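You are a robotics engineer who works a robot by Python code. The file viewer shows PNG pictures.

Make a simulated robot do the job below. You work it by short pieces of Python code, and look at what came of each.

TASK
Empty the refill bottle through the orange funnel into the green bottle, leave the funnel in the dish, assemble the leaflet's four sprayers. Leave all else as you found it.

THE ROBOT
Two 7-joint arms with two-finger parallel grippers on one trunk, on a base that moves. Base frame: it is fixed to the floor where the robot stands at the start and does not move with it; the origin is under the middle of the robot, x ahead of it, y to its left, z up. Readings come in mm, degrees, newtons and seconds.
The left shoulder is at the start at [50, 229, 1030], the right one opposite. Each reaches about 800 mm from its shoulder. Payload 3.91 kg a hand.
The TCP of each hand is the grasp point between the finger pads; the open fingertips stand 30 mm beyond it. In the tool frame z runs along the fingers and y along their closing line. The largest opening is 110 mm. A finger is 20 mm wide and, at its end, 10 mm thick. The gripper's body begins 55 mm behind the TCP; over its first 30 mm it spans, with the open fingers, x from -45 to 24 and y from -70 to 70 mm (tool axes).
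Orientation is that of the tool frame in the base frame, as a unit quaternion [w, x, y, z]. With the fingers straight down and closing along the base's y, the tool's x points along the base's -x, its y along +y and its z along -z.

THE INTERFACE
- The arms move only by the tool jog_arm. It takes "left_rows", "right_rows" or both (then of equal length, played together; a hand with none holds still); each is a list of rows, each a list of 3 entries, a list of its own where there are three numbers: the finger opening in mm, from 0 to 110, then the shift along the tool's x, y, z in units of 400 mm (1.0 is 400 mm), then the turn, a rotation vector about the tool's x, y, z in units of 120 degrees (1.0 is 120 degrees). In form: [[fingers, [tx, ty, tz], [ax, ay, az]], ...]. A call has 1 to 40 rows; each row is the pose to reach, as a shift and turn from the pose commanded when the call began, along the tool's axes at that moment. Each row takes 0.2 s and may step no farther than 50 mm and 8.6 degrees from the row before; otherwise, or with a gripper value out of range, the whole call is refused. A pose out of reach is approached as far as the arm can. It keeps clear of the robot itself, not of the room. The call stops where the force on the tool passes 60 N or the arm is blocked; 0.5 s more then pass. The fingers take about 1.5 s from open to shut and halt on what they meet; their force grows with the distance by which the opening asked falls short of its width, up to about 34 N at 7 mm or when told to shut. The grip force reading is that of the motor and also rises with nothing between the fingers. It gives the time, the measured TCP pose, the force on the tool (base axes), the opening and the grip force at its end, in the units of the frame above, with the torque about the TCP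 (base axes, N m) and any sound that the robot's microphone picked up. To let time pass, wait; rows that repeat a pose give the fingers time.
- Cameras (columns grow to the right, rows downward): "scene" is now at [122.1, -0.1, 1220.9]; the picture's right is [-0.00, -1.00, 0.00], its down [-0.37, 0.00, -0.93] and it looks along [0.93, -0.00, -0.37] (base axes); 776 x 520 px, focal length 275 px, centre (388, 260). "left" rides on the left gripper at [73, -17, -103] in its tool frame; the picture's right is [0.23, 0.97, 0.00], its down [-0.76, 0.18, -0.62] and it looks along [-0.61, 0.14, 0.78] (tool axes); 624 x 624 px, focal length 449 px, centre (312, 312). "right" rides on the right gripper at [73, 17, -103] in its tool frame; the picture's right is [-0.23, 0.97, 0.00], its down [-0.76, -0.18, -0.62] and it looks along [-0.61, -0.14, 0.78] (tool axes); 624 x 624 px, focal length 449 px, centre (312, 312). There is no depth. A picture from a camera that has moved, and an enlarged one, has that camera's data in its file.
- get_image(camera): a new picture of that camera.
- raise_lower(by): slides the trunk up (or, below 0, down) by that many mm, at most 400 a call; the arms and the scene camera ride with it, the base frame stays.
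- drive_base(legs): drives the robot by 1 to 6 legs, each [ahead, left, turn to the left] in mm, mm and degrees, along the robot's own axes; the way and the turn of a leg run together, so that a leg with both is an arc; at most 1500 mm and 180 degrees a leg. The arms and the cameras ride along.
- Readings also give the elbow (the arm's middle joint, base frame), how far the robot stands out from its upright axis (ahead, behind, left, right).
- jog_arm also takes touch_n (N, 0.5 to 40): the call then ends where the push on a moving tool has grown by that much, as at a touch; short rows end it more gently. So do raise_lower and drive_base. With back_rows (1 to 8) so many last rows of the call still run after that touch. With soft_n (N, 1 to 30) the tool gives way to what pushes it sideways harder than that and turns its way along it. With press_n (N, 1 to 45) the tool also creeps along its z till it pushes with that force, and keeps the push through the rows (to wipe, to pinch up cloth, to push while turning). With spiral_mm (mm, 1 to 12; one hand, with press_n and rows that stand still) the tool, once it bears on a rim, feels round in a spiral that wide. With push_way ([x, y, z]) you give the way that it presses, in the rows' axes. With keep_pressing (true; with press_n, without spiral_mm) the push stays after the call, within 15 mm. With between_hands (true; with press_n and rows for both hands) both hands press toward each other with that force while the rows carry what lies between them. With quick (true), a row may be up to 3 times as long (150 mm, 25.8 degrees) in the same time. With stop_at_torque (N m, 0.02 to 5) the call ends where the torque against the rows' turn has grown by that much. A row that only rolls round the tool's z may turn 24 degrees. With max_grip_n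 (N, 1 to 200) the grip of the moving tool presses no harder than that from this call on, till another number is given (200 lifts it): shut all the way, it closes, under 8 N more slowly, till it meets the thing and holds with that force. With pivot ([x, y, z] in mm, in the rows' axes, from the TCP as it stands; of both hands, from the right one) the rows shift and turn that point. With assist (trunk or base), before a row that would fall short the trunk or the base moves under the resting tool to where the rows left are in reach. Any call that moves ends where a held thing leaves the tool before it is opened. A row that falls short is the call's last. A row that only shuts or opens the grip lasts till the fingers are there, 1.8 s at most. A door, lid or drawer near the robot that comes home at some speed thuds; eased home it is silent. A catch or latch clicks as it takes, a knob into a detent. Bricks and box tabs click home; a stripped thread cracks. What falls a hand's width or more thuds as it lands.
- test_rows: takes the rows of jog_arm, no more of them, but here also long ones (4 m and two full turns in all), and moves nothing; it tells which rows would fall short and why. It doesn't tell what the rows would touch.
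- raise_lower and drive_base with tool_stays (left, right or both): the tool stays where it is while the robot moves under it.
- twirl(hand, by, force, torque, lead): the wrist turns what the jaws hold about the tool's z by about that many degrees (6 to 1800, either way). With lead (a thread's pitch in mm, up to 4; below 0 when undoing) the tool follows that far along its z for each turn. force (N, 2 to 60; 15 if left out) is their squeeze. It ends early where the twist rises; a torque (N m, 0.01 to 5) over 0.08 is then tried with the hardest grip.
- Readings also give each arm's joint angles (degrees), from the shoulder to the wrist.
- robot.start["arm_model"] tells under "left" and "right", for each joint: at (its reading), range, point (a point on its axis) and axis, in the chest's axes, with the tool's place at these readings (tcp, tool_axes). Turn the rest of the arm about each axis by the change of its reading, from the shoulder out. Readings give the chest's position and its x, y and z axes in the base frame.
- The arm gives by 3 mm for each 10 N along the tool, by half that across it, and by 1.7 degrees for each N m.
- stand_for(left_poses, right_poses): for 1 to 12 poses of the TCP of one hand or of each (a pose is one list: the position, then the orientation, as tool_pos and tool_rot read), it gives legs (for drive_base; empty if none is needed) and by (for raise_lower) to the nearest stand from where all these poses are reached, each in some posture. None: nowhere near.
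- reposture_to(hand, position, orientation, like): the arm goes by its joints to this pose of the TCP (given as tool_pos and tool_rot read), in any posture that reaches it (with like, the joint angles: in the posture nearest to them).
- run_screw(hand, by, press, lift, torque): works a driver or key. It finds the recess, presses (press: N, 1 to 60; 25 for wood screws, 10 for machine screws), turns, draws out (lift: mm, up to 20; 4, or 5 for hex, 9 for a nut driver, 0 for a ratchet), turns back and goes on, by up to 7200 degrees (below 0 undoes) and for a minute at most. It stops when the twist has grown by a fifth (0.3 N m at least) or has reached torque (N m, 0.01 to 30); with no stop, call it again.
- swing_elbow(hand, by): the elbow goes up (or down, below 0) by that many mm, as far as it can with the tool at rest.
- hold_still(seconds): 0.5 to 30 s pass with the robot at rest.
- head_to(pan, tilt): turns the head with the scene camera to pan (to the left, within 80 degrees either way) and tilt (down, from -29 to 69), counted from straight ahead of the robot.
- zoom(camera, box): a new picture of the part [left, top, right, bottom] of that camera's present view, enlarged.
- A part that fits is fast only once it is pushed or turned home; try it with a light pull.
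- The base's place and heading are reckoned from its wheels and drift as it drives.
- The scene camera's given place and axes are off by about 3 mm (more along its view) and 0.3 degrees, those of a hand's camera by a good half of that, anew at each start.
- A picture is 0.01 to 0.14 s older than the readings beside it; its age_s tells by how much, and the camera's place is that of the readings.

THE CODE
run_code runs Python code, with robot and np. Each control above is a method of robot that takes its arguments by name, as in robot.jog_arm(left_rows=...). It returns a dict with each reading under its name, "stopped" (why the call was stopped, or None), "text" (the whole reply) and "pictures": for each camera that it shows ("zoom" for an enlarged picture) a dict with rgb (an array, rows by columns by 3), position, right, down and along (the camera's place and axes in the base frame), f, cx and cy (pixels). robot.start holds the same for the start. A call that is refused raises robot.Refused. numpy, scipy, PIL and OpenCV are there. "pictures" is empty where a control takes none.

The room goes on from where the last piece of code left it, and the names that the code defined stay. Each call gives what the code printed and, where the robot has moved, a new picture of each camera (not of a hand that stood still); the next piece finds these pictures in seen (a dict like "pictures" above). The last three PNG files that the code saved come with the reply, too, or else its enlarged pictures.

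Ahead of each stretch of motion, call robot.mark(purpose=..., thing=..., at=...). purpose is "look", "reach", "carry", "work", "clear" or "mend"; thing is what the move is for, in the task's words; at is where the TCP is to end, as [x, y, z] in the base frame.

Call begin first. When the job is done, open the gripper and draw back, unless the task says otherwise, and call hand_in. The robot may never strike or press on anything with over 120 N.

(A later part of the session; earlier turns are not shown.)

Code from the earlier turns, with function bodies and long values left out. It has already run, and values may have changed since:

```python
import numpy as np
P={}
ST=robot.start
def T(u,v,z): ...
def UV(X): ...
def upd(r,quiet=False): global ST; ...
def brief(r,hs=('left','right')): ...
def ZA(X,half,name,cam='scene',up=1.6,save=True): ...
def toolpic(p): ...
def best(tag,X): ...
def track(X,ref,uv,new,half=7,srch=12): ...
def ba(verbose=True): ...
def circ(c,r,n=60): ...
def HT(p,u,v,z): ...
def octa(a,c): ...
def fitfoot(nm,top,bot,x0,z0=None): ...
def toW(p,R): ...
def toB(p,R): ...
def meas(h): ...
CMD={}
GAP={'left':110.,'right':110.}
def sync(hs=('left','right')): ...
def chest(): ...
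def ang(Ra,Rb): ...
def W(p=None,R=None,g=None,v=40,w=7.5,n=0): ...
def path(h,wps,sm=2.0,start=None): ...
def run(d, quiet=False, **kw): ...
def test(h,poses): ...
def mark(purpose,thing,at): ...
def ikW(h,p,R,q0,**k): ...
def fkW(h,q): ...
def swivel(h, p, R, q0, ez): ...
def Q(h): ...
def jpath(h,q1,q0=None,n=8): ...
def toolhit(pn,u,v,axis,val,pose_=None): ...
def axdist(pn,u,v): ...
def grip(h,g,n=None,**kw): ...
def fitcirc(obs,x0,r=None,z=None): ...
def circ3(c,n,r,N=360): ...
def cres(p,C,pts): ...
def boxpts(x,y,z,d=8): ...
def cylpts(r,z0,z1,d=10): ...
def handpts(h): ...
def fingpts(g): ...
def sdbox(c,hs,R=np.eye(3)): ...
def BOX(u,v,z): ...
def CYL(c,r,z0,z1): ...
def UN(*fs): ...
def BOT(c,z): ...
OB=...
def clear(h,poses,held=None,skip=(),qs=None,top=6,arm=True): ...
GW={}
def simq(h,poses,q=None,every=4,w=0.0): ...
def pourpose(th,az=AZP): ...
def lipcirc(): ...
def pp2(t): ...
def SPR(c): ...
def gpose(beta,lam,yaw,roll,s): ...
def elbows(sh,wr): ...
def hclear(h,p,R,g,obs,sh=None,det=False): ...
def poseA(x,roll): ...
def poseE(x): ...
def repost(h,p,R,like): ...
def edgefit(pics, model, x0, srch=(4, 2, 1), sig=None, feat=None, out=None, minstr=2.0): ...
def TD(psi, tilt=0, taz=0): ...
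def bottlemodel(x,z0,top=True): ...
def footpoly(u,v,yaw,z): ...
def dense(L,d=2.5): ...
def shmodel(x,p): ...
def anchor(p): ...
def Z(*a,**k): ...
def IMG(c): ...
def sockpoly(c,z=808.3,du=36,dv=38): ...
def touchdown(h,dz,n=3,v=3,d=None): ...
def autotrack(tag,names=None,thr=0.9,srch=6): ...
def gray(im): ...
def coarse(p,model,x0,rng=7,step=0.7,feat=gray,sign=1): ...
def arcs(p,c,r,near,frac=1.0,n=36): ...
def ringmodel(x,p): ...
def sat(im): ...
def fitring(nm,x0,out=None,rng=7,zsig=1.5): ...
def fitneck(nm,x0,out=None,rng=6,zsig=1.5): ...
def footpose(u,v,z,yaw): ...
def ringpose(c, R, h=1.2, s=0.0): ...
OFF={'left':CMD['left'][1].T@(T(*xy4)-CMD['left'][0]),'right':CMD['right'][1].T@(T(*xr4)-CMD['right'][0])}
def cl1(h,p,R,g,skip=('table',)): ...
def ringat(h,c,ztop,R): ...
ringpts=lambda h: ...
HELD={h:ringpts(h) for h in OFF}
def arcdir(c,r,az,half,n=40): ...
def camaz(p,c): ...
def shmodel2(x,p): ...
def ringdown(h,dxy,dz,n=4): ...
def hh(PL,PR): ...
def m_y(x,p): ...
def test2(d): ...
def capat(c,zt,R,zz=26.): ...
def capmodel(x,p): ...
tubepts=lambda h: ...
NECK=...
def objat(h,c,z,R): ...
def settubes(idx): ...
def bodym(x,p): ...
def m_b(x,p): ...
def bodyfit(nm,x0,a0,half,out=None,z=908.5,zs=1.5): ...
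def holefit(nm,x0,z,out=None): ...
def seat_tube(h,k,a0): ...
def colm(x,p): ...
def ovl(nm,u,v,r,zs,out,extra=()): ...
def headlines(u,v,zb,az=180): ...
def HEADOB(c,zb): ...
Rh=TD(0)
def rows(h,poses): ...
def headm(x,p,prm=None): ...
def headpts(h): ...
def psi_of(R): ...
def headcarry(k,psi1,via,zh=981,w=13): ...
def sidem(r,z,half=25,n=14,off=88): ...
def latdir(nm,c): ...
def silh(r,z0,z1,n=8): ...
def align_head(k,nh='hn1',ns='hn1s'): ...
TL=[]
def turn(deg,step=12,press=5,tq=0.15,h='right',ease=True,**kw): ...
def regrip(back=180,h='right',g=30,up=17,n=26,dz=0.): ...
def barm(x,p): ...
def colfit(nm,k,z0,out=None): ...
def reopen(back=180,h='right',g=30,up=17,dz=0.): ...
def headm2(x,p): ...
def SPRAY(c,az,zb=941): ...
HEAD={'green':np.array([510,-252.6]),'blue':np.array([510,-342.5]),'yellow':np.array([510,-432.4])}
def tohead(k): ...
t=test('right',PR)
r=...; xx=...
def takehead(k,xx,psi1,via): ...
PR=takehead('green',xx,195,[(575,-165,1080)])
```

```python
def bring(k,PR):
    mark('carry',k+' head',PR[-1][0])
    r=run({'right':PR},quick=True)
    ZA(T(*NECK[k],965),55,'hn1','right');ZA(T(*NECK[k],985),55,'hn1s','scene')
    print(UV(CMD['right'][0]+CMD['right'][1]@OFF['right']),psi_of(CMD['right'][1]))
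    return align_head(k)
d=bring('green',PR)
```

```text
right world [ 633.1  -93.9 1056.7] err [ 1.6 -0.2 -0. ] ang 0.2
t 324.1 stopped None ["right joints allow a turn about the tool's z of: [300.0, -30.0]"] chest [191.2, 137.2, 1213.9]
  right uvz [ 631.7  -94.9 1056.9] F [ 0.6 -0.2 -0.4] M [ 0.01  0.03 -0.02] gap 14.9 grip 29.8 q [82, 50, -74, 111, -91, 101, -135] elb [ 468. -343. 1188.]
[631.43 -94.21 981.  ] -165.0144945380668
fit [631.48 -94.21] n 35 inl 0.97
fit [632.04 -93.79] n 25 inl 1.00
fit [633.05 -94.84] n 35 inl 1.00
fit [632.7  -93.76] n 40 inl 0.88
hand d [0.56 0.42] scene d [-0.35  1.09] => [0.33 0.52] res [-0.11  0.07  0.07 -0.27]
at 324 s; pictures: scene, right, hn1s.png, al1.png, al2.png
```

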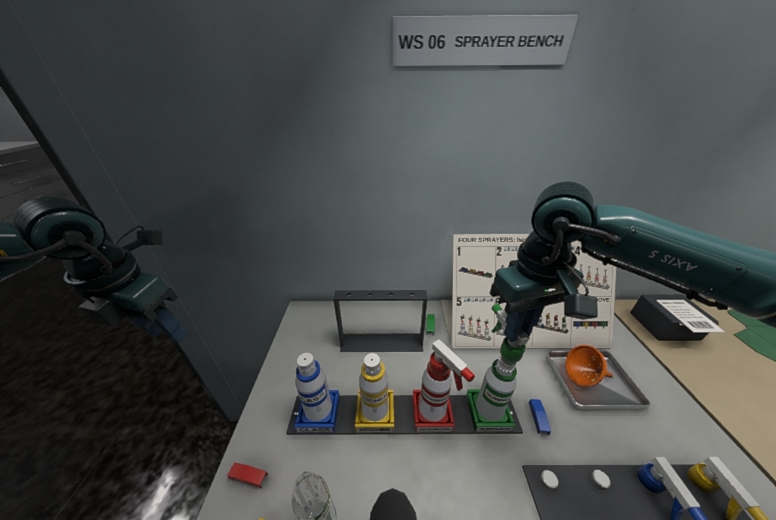

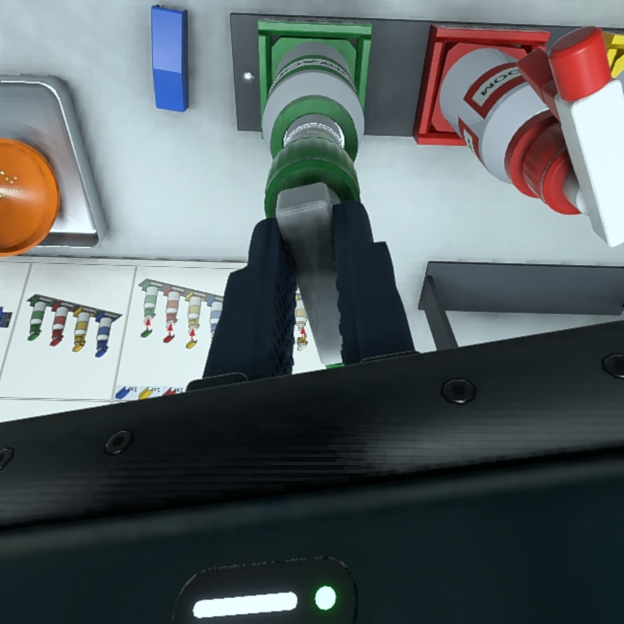

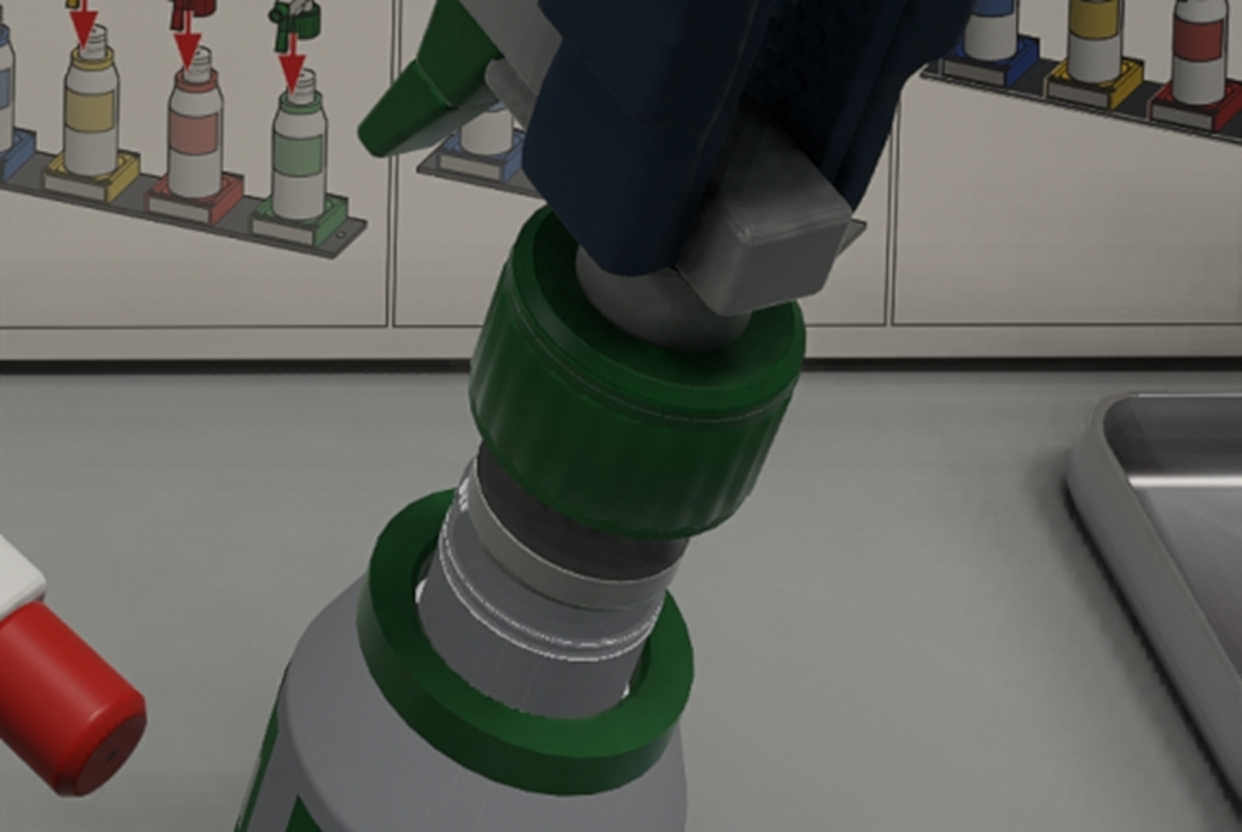

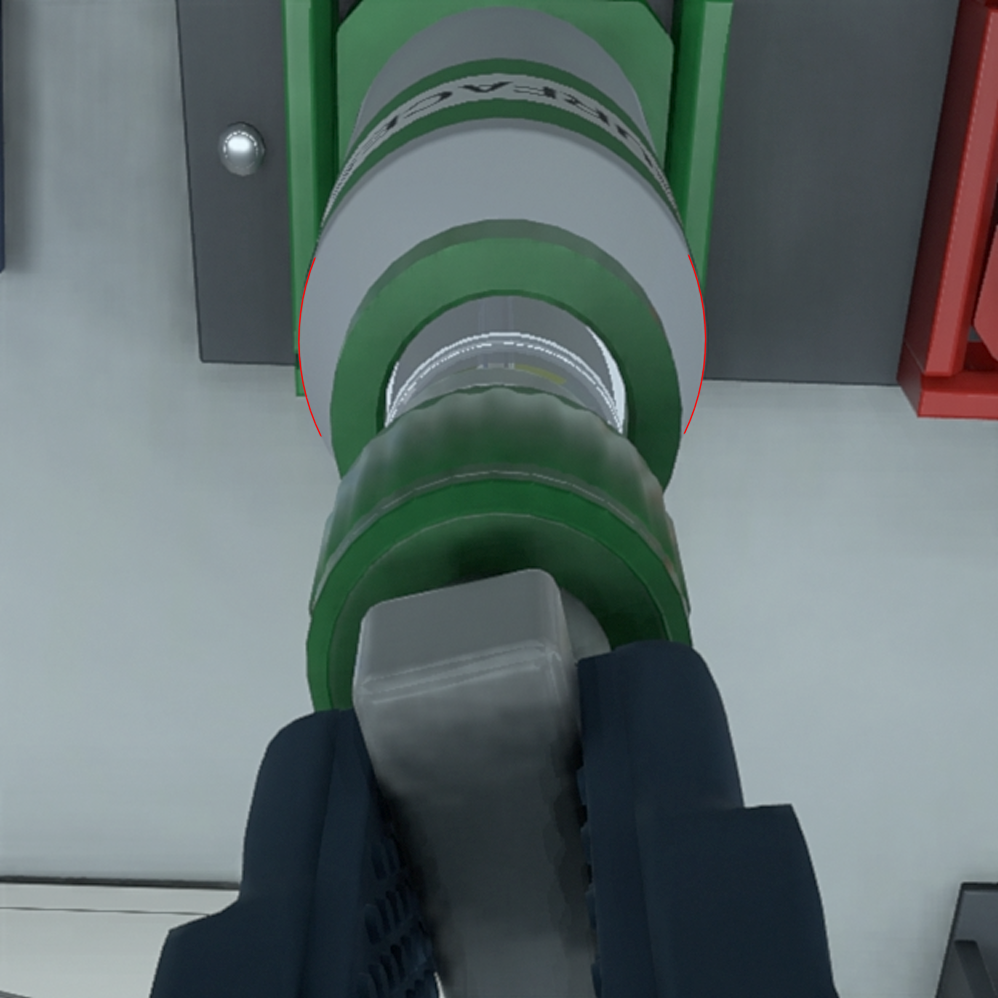

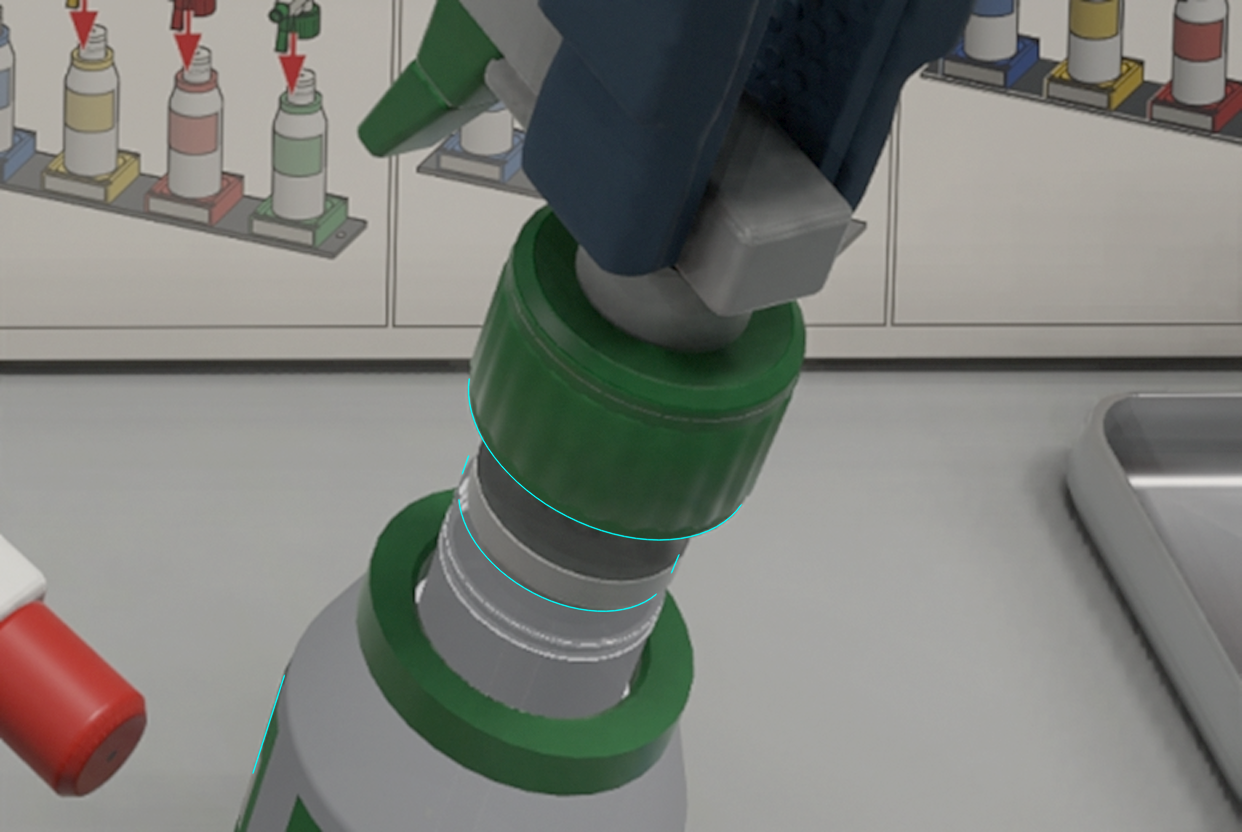

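```python
import inspect
pr,Rr=CMD['right'];dd=T(d[0],d[1],0)
mark('carry','green head',pr+dd+[0,0,-35])
r=run({'right':path('right',[W(pr+dd+[0,0,-8],v=4),W(pr+dd+[0,0,-40],v=3.5)],sm=1)},touch_n=4)
print(UV(CMD['right'][0]+CMD['right'][1]@OFF['right']),psi_of(CMD['right'][1]))
ZA(T(*NECK['green'],960),55,'g1','scene')
print(TL)
```

```text
right world [ 634.   -92.5 1022.4] err [1.7 0.8 5.7] ang 0.1
t 327.3 stopped stopped in row 13 (right hand): the force on the tool changed by as much as was asked; the commanded pose now lies on the row's line, as far along as the tool got ["right joints allow a turn about the tool's z of: [310.0, -30.0]", "stopped in row 13 (right hand): the force on the tool changed by as much as was asked; the commanded pose now lies on the row's line, as far along as the tool got"] chest [191.0, 137.2, 1213.9]
  right uvz [ 632.3  -92.4 1022.5] F [-0.3  0.8  0.1] M [-0.    0.05  0.01] gap 14.9 grip 30.4 q [78, 50, -76, 111, -95, 98, -135] elb [ 466. -343. 1172.]
[633.3  -92.78 946.74] -165.0482202854544
[(np.float64(71.94320519196722), np.float64(944.9113099889795)), (np.float64(-89.80244458084249), np.float64(942.673129893854)), (np.float64(-90.12583543292713), np.float64(939.4690313782797)), (np.float64(41.290249383878916), np.float64(941.6909974066068)), (np.float64(37.289077049117886), np.float64(942.7502719603623))]
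at 328 s; pictures: scene, right, g1.png
```

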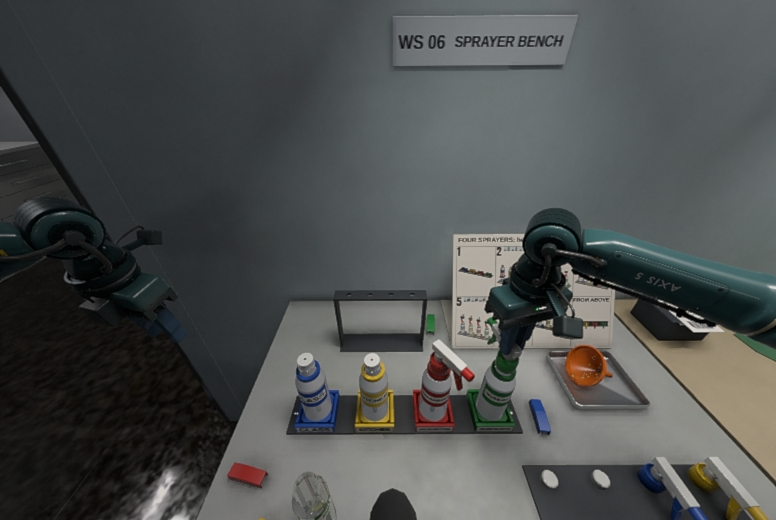

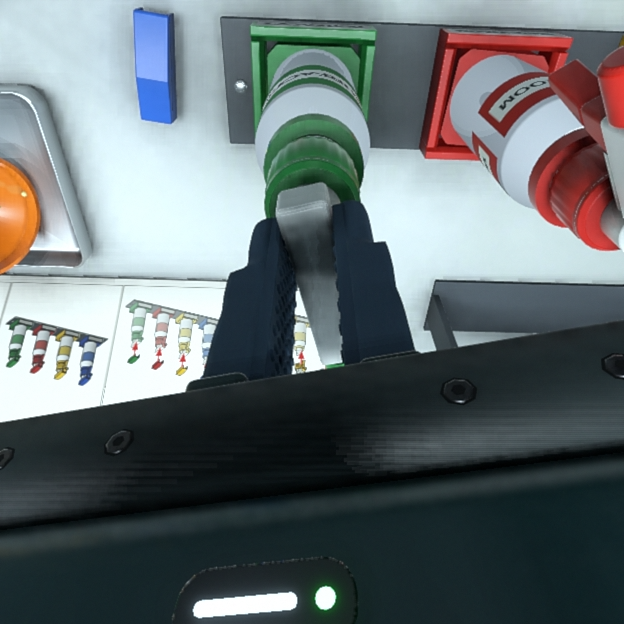

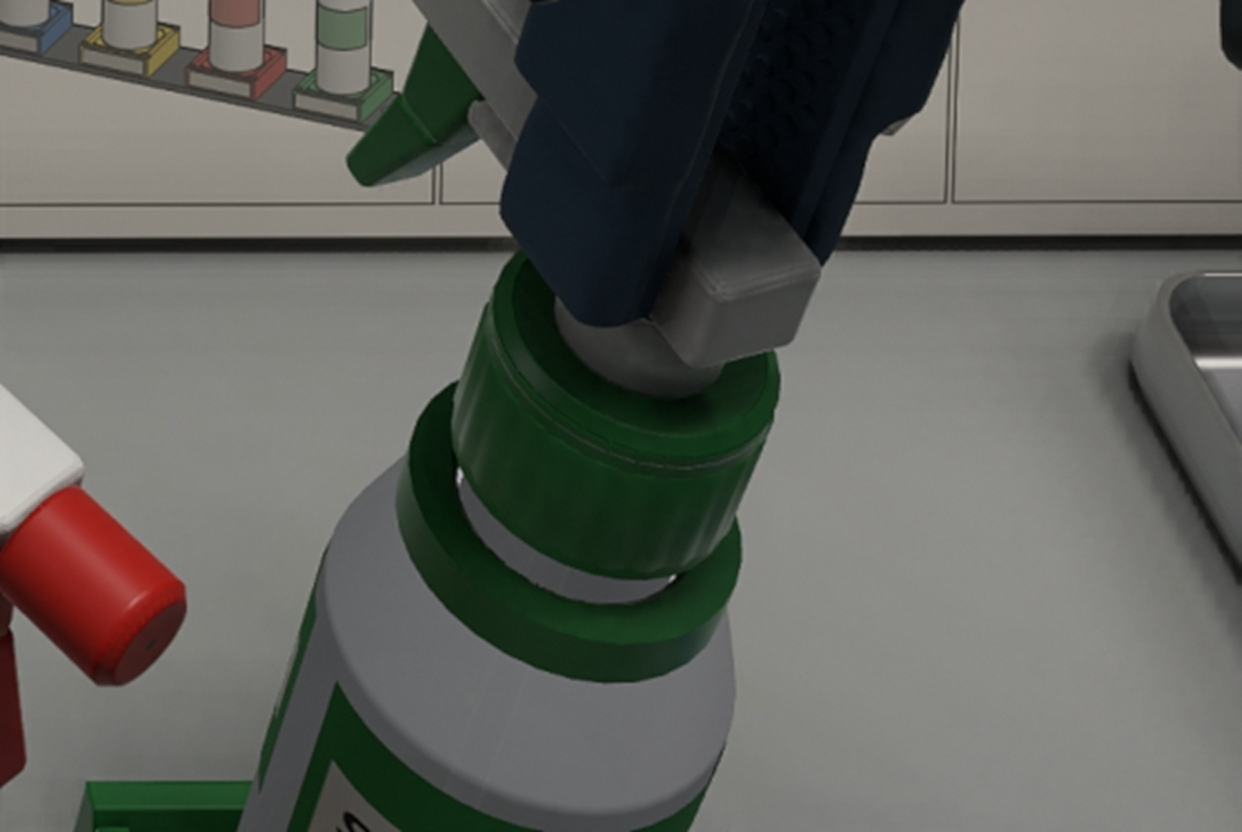

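```python
ZA(T(*NECK['green'],930),60,'g1h','right')
bh=edgefit([P['g1h']],sidem(27.4,909),NECK['green'],srch=(2.5,1.0,0.6),minstr=1,out=['al1'])
b0=edgefit([P['hn1']],sidem(27.4,909),NECK['green'],srch=(2.5,1.0,0.6),minstr=1)
print(bh,b0)
```

```text
fit [633.25 -92.72] n 26 inl 1.00
fit [632.03 -93.79] n 25 inl 1.00
[633.25 -92.72] [632.03 -93.79]
at 330 s; pictures: g1h.png, al1.png
```

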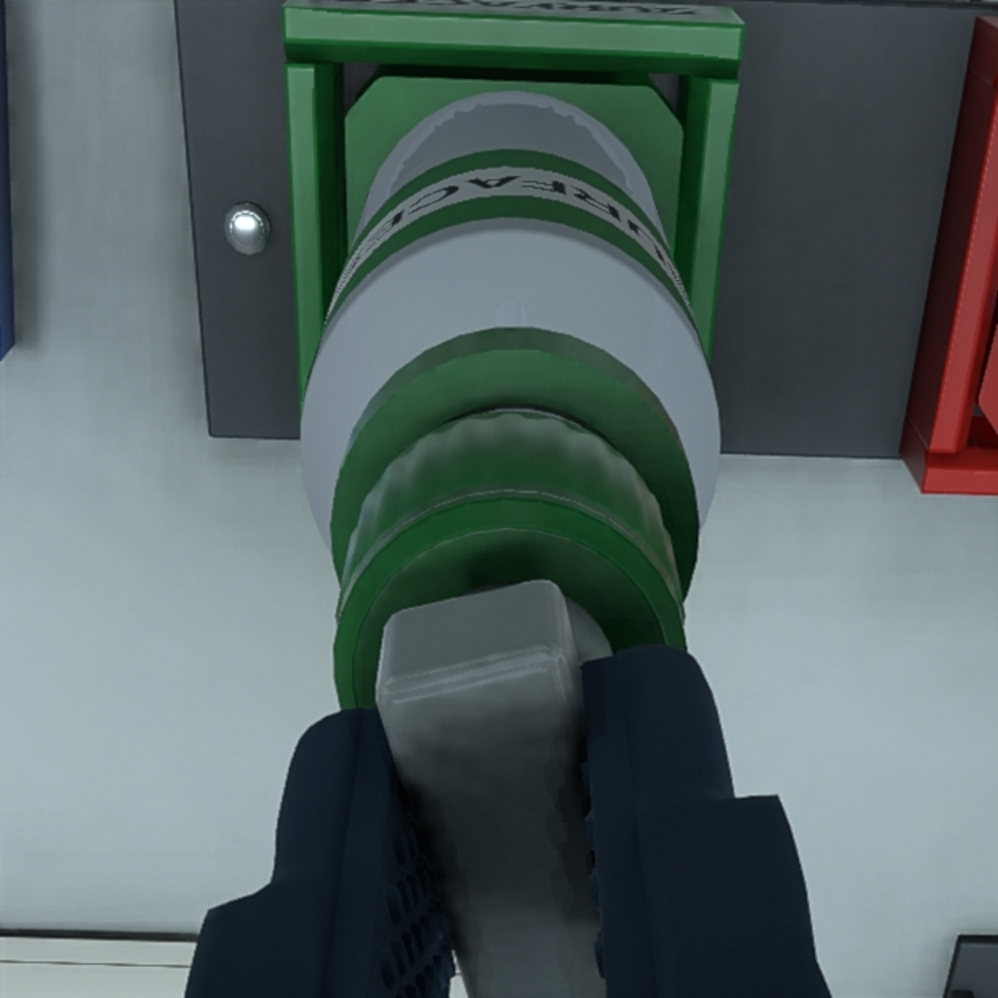

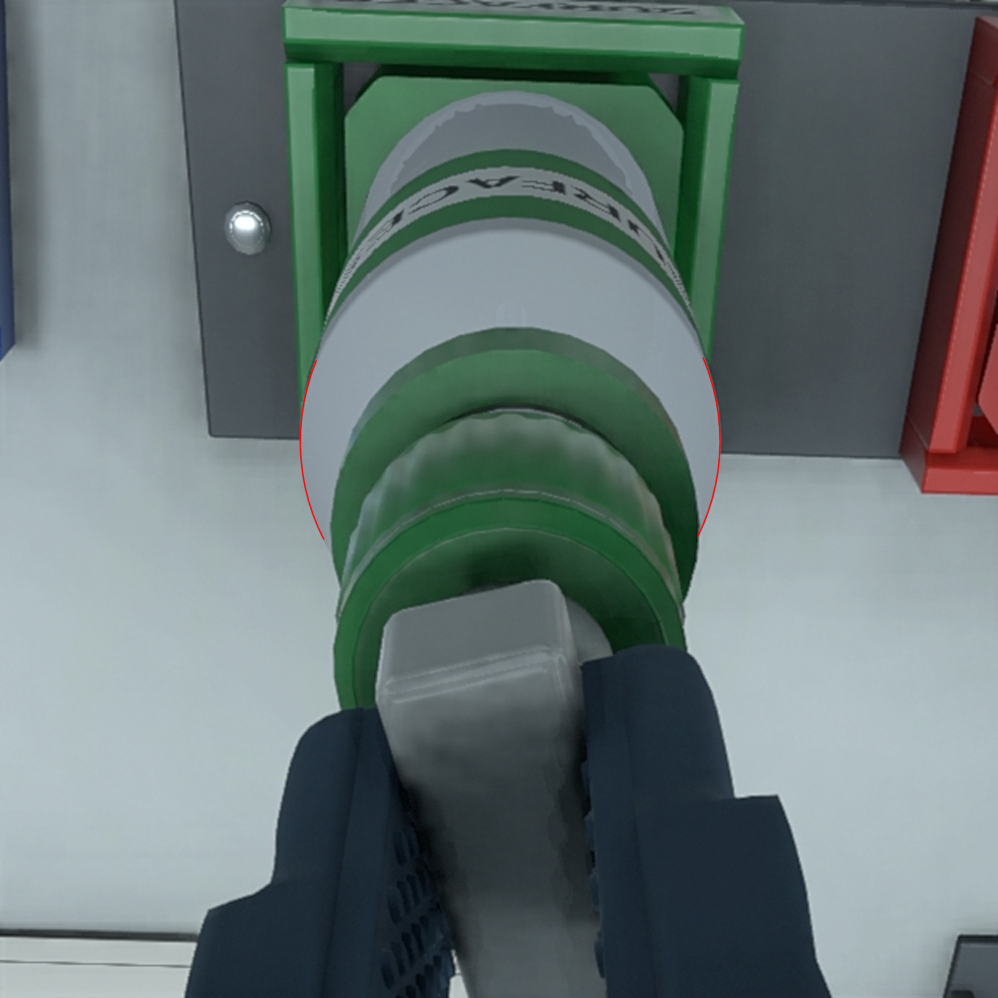

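```python
mark('work','green head',CMD['right'][0]-[0,0,3])
r=turn(300,step=12,press=4,tq=0.15)
ZA(T(*NECK['green'],960),55,'g2','scene');ZA(T(*NECK['green'],930),60,'g2h','right')
```

```text
psi -105.4 nozzle az 74.6 collar [633.34 -92.02 944.37]
t 336.1 stopped None ["right joints allow a turn about the tool's z of: [10.0, -330.0]"] chest [190.8, 137.1, 1214.9]
  right uvz [ 631.5  -92.2 1020. ] F [-1.1  0.6  5.6] M [-0.09  0.15  0.05] gap 14.9 grip 30.7 q [66, 47, -61, 111, -101, 106, 164] elb [ 467. -329. 1133.]
[]
at 337 s; pictures: scene, right, g2.png, g2h.png
```

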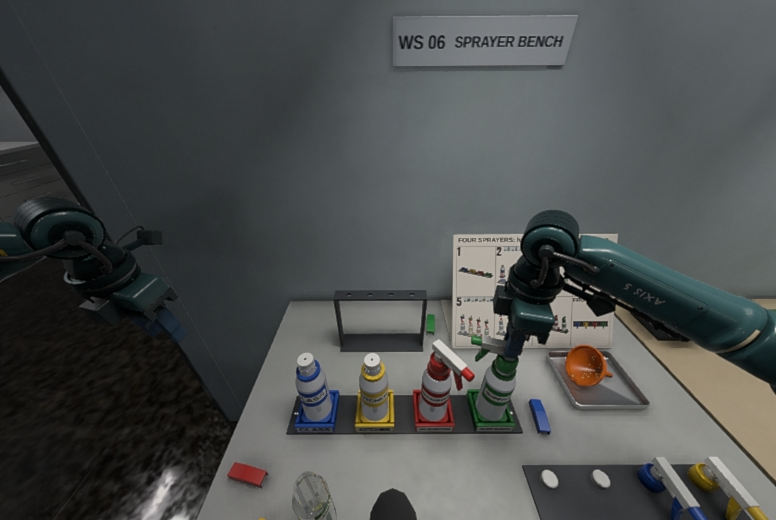

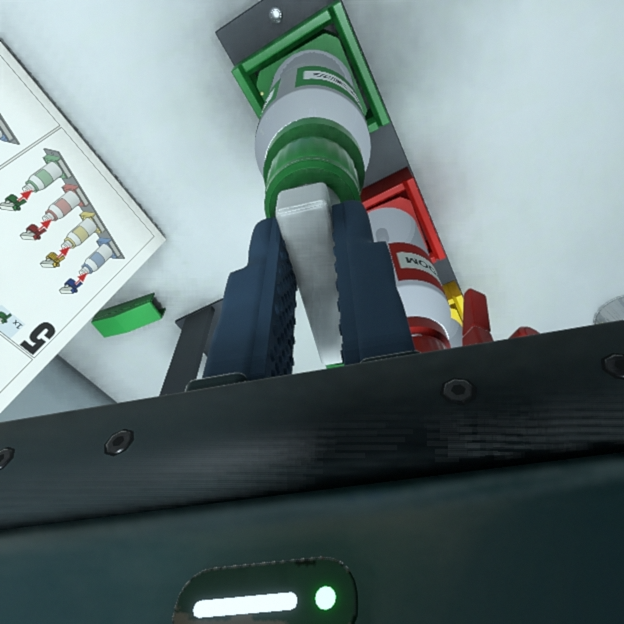

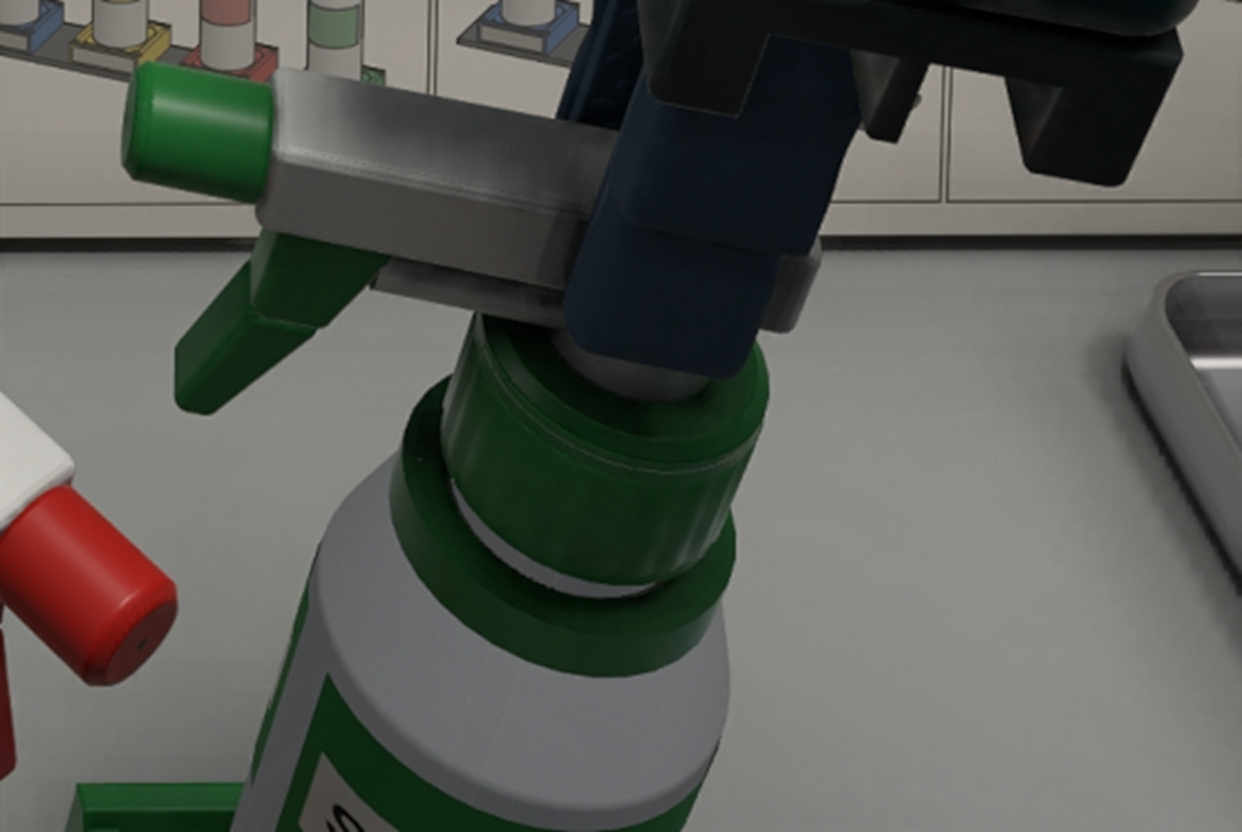

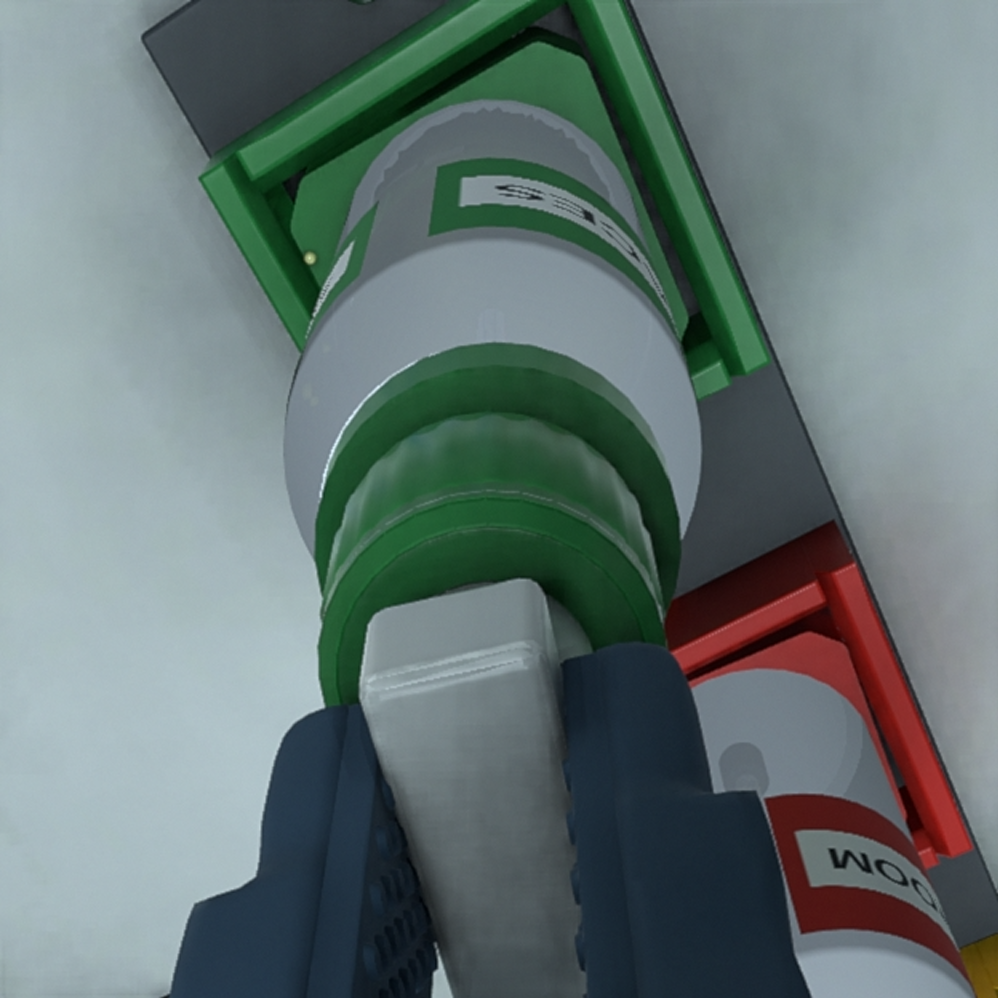

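```python
for back in (330,340,350,360):
    an=np.linspace(0,-back,17)[1:]
    rws=[[40,[0,0,-30/400],[0,0,0]]]+[[40,[0,0,-30/400],[0,0,float(a/120)]] for a in an]+[[40,[0,0,0],[0,0,-back/120]]]
    t=robot.test_rows(right_rows=rws);print(back,t['text'][:600])
x=edgefit([P['g2h']],headm2,[633,-92,944.4,74.6],srch=(1.5,0.8,0.5),sig=[5,5,0.7,3],minstr=1);print(x)
```

```text
330 every row is in reach
340 right hand would fall short: row 18 (row 18: joint 7 at its end (1 is at the shoulder); short by 24.0 mm and 2.0 degrees; another posture of the arm reaches the last pose; with assist the robot looks for a place from which the rows are in reach)
350 right hand would fall short: row 17, 18 (row 17: joint 7 at its end (1 is at the shoulder); short by 0.0 mm and 12.0 degrees; another posture of the arm reaches the last pose; with assist the robot looks for a place from which the rows are in reach)
360 right hand would fall short: row 17, 18 (row 17: joint 7 at its end (1 is at the shoulder); short by 1.0 mm and 22.0 degrees; another posture of the arm reaches the last pose; with assist the robot looks for a place from which the rows are in reach)
fit [633.39 -91.94 944.31  75.62] n 27 inl 0.93
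[633.39 -91.94 944.31  75.62]
at 340 s; pictures: scene
```

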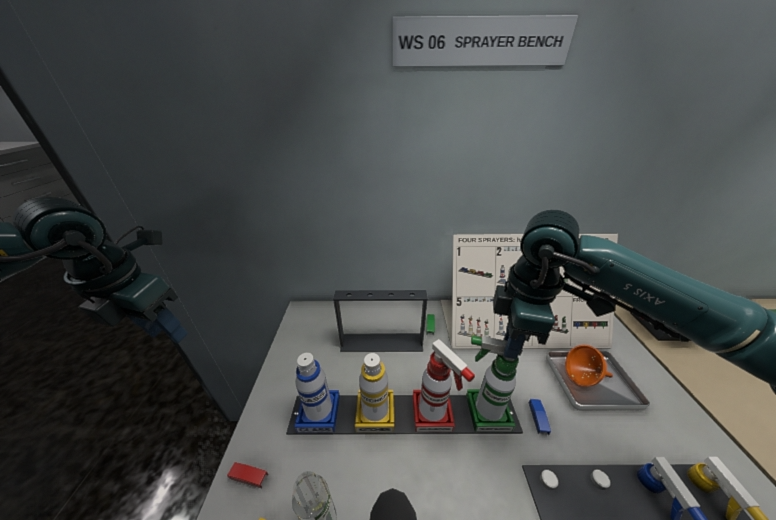

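```python
def backup(back,up=34,g=50,h='right',shift=(0,0,0)):
    k=int(np.ceil(back/23.5));an=np.linspace(0,-back,k+1)[1:]
    s=CMD[h][1].T@np.asarray(shift,float)/400
    rws=[[g,[0,0,0],[0,0,0]],[g,[0,0,-up*0.45/400],[0,0,0]],[g,[s[0],s[1],-up/400],[0,0,0]]]+[[g,[s[0],s[1],-up/400],[0,0,float(a/120)]] for a in an]
    r=robot.jog_arm(**{h+'_rows':rws});upd(r,True);CMD[h]=meas(h);GAP[h]=g;GW[h]=0;HELD[h]=None
    print('psi',psi_of(CMD[h][1]),'tilt',np.degrees(np.arccos(-CMD[h][1][2,2])));brief(r,[h]);return r
mark('reach','green head',T(632.5,-92.5,984))
r=backup(330)
ZA(T(*NECK['green'],975),65,'g3h','right');ZA(T(*NECK['green'],960),55,'g3','scene')
x=edgefit([P['g3h']],headm2,[632.5,-92.5,944.6,75],srch=(3,1.5,0.8,0.5),sig=[5,5,0.7,3],minstr=1,out=['al1']);print(x)
print(edgefit([P['g3h']],sidem(27.4,909),NECK['green'],srch=(2.5,1.0,0.6),minstr=1))
```

```text
psi -135.01941381387616 tilt 0.16211966233449648
t 344.9 stopped None ["right joints allow a turn about the tool's z of: [330.0, 0.0]"] chest [191.8, 136.2, 1215.6]
  right uvz [ 633.9  -92.3 1052.2] F [-0.7 -0.  -0.4] M [ 0.02 -0.01 -0.02] gap 49.9 grip 0.0 q [81, 50, -74, 111, -92, 100, -165] elb [ 468. -339. 1190.]
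fit [634.01 -91.64 943.57  75.32] n 53 inl 0.89
[634.01 -91.64 943.57  75.32]
fit [633.89 -91.47] n 26 inl 1.00
[633.89 -91.47]
at 346 s; pictures: scene, right, g3h.png, g3.png, al1.png
```

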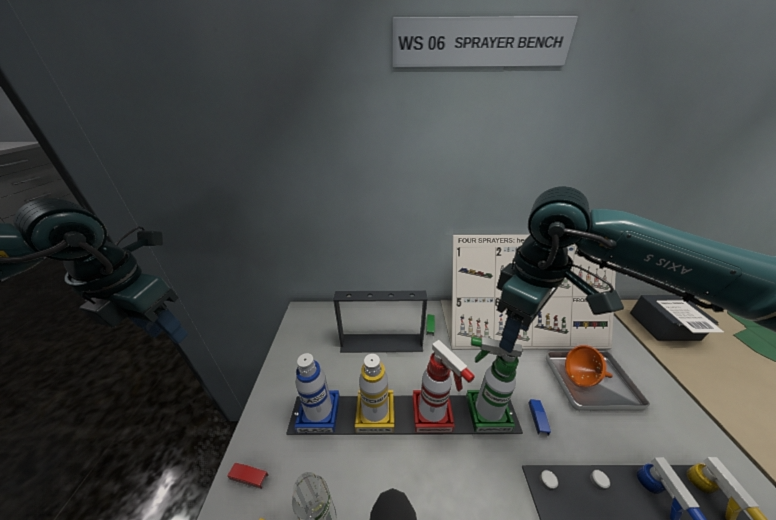

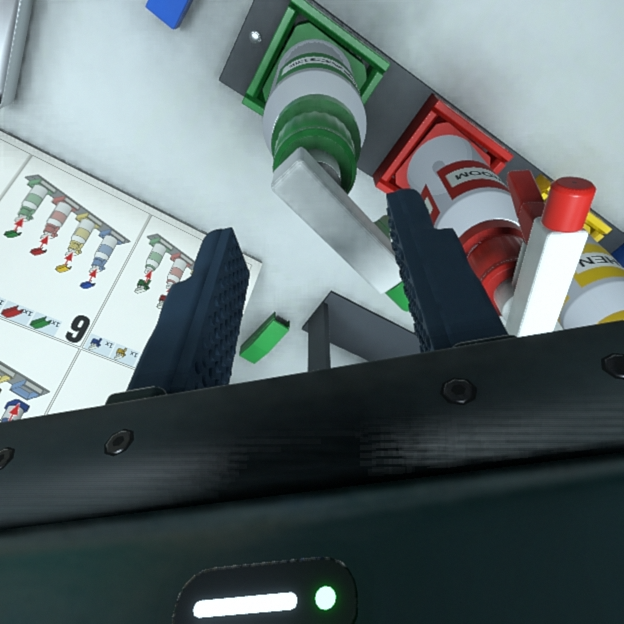

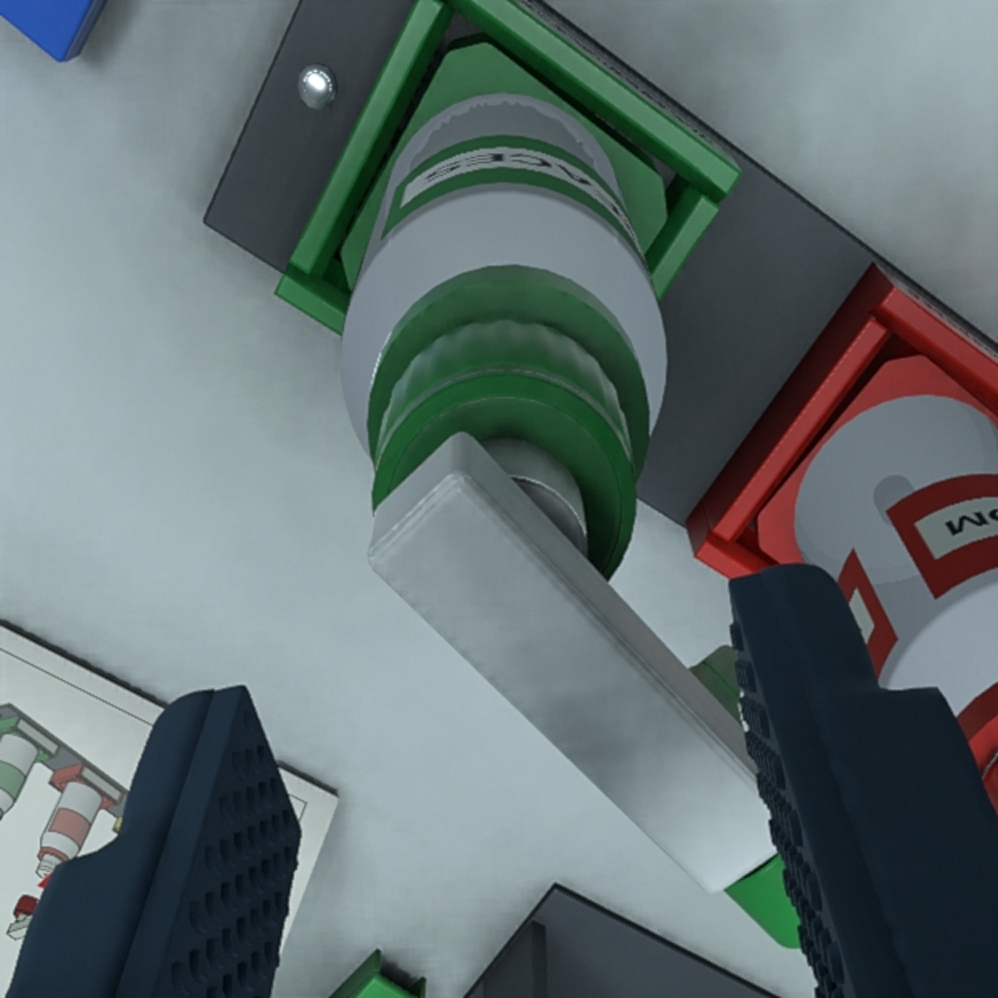

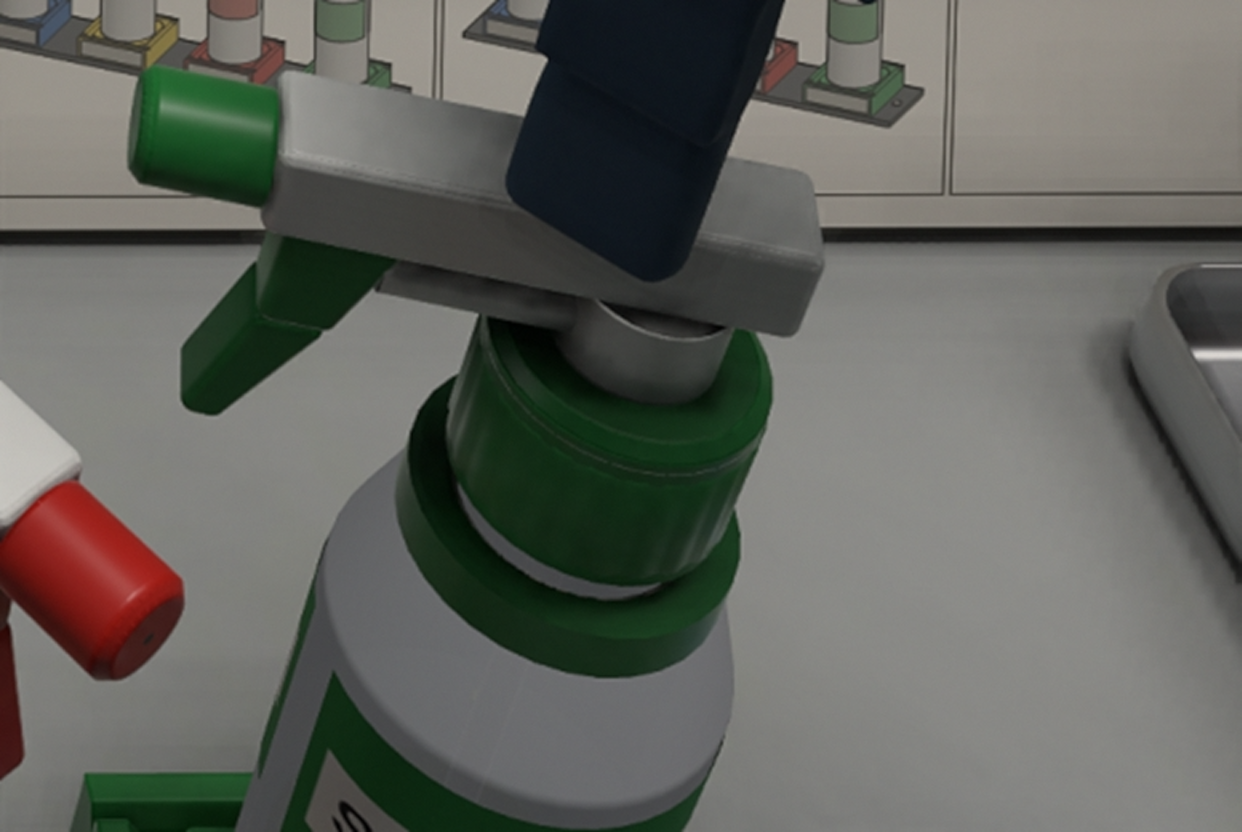

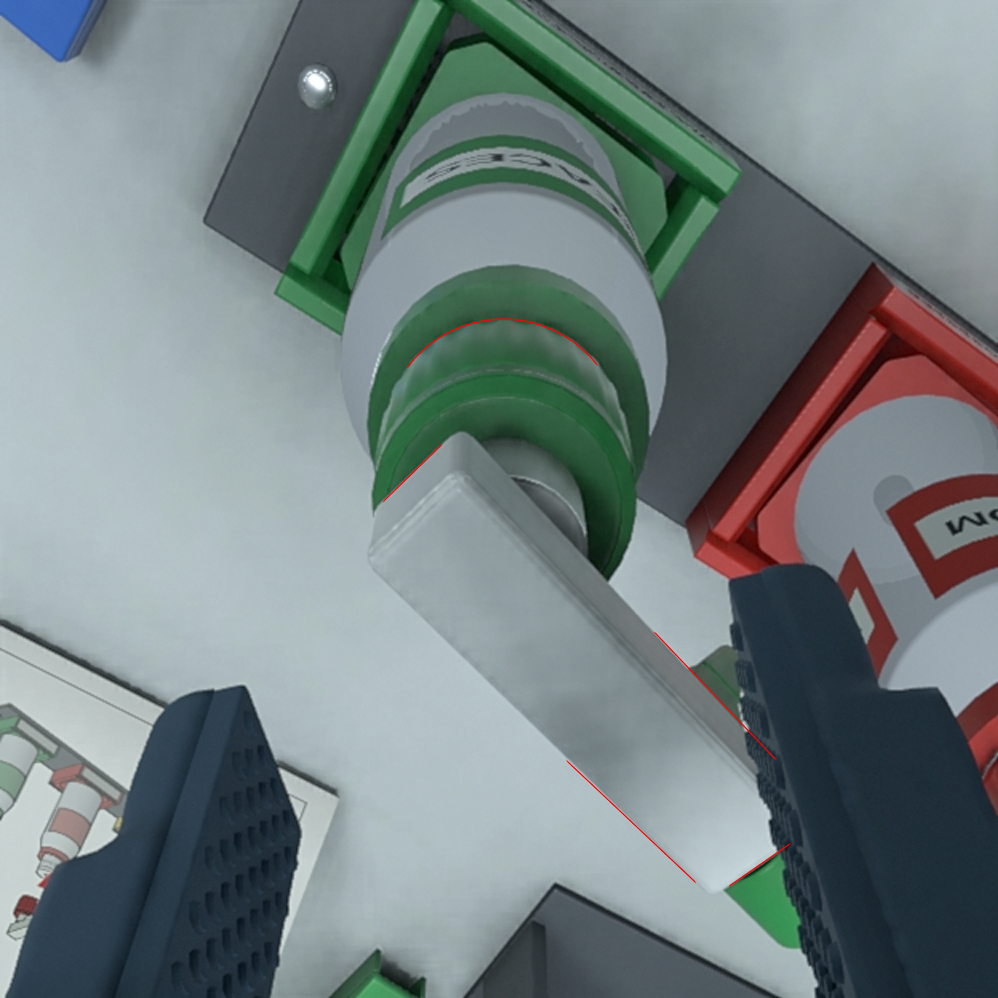

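```python
def collargrip(x,h='right',dz=41):
    pr,Rr=CMD[h];R=TD(psi_of(Rr));tg=T(x[0],x[1],x[2]+dz)
    r=run({h:path(h,[W(np.r_[tg[:2],pr[2]-14],R=R,v=5),W(tg,v=5,g=46)],sm=1.5)},touch_n=3)
    if r['stopped']: return r
    return grip(h,0,200)
r=collargrip([633.6,-91.9,944])
ZA(T(*NECK['green'],950),60,'g4h','right');ZA(T(*NECK['green'],965),55,'g4','scene')
OFF['right']=np.array([0,0,UV(CMD['right'][0])[2]-944.2])
```

```text
right world [631.9 -94.2 985.4] err [-1.7 -2.3  0.4] ang 0.4
t 351.6 stopped None ["right joints allow a turn about the tool's z of: [340.0, 0.0]"] chest [191.8, 136.2, 1215.6]
  right uvz [630.8 -94.6 985.5] F [0.2 0.1 0.7] M [-0.02  0.03 -0.04] gap 46.2 grip 0.0 q [74, 50, -78, 111, -99, 93, -166] elb [ 461. -343. 1161.]
right world [631.8 -94.  985.3] err [-1.3 -1.4  0.2] ang 0.3
t 352.5 stopped None ["right joints allow a turn about the tool's z of: [340.0, 0.0]"] chest [191.8, 136.2, 1215.6]
  right uvz [630.7 -94.4 985.4] F [-0.8  0.5  0. ] M [ 0.02 -0.03  0.  ] gap 34.4 grip 34.1 q [74, 50, -78, 111, -99, 93, -166] elb [ 460. -336. 1161.]
at 354 s; pictures: scene, right, g4h.png, g4.png
```

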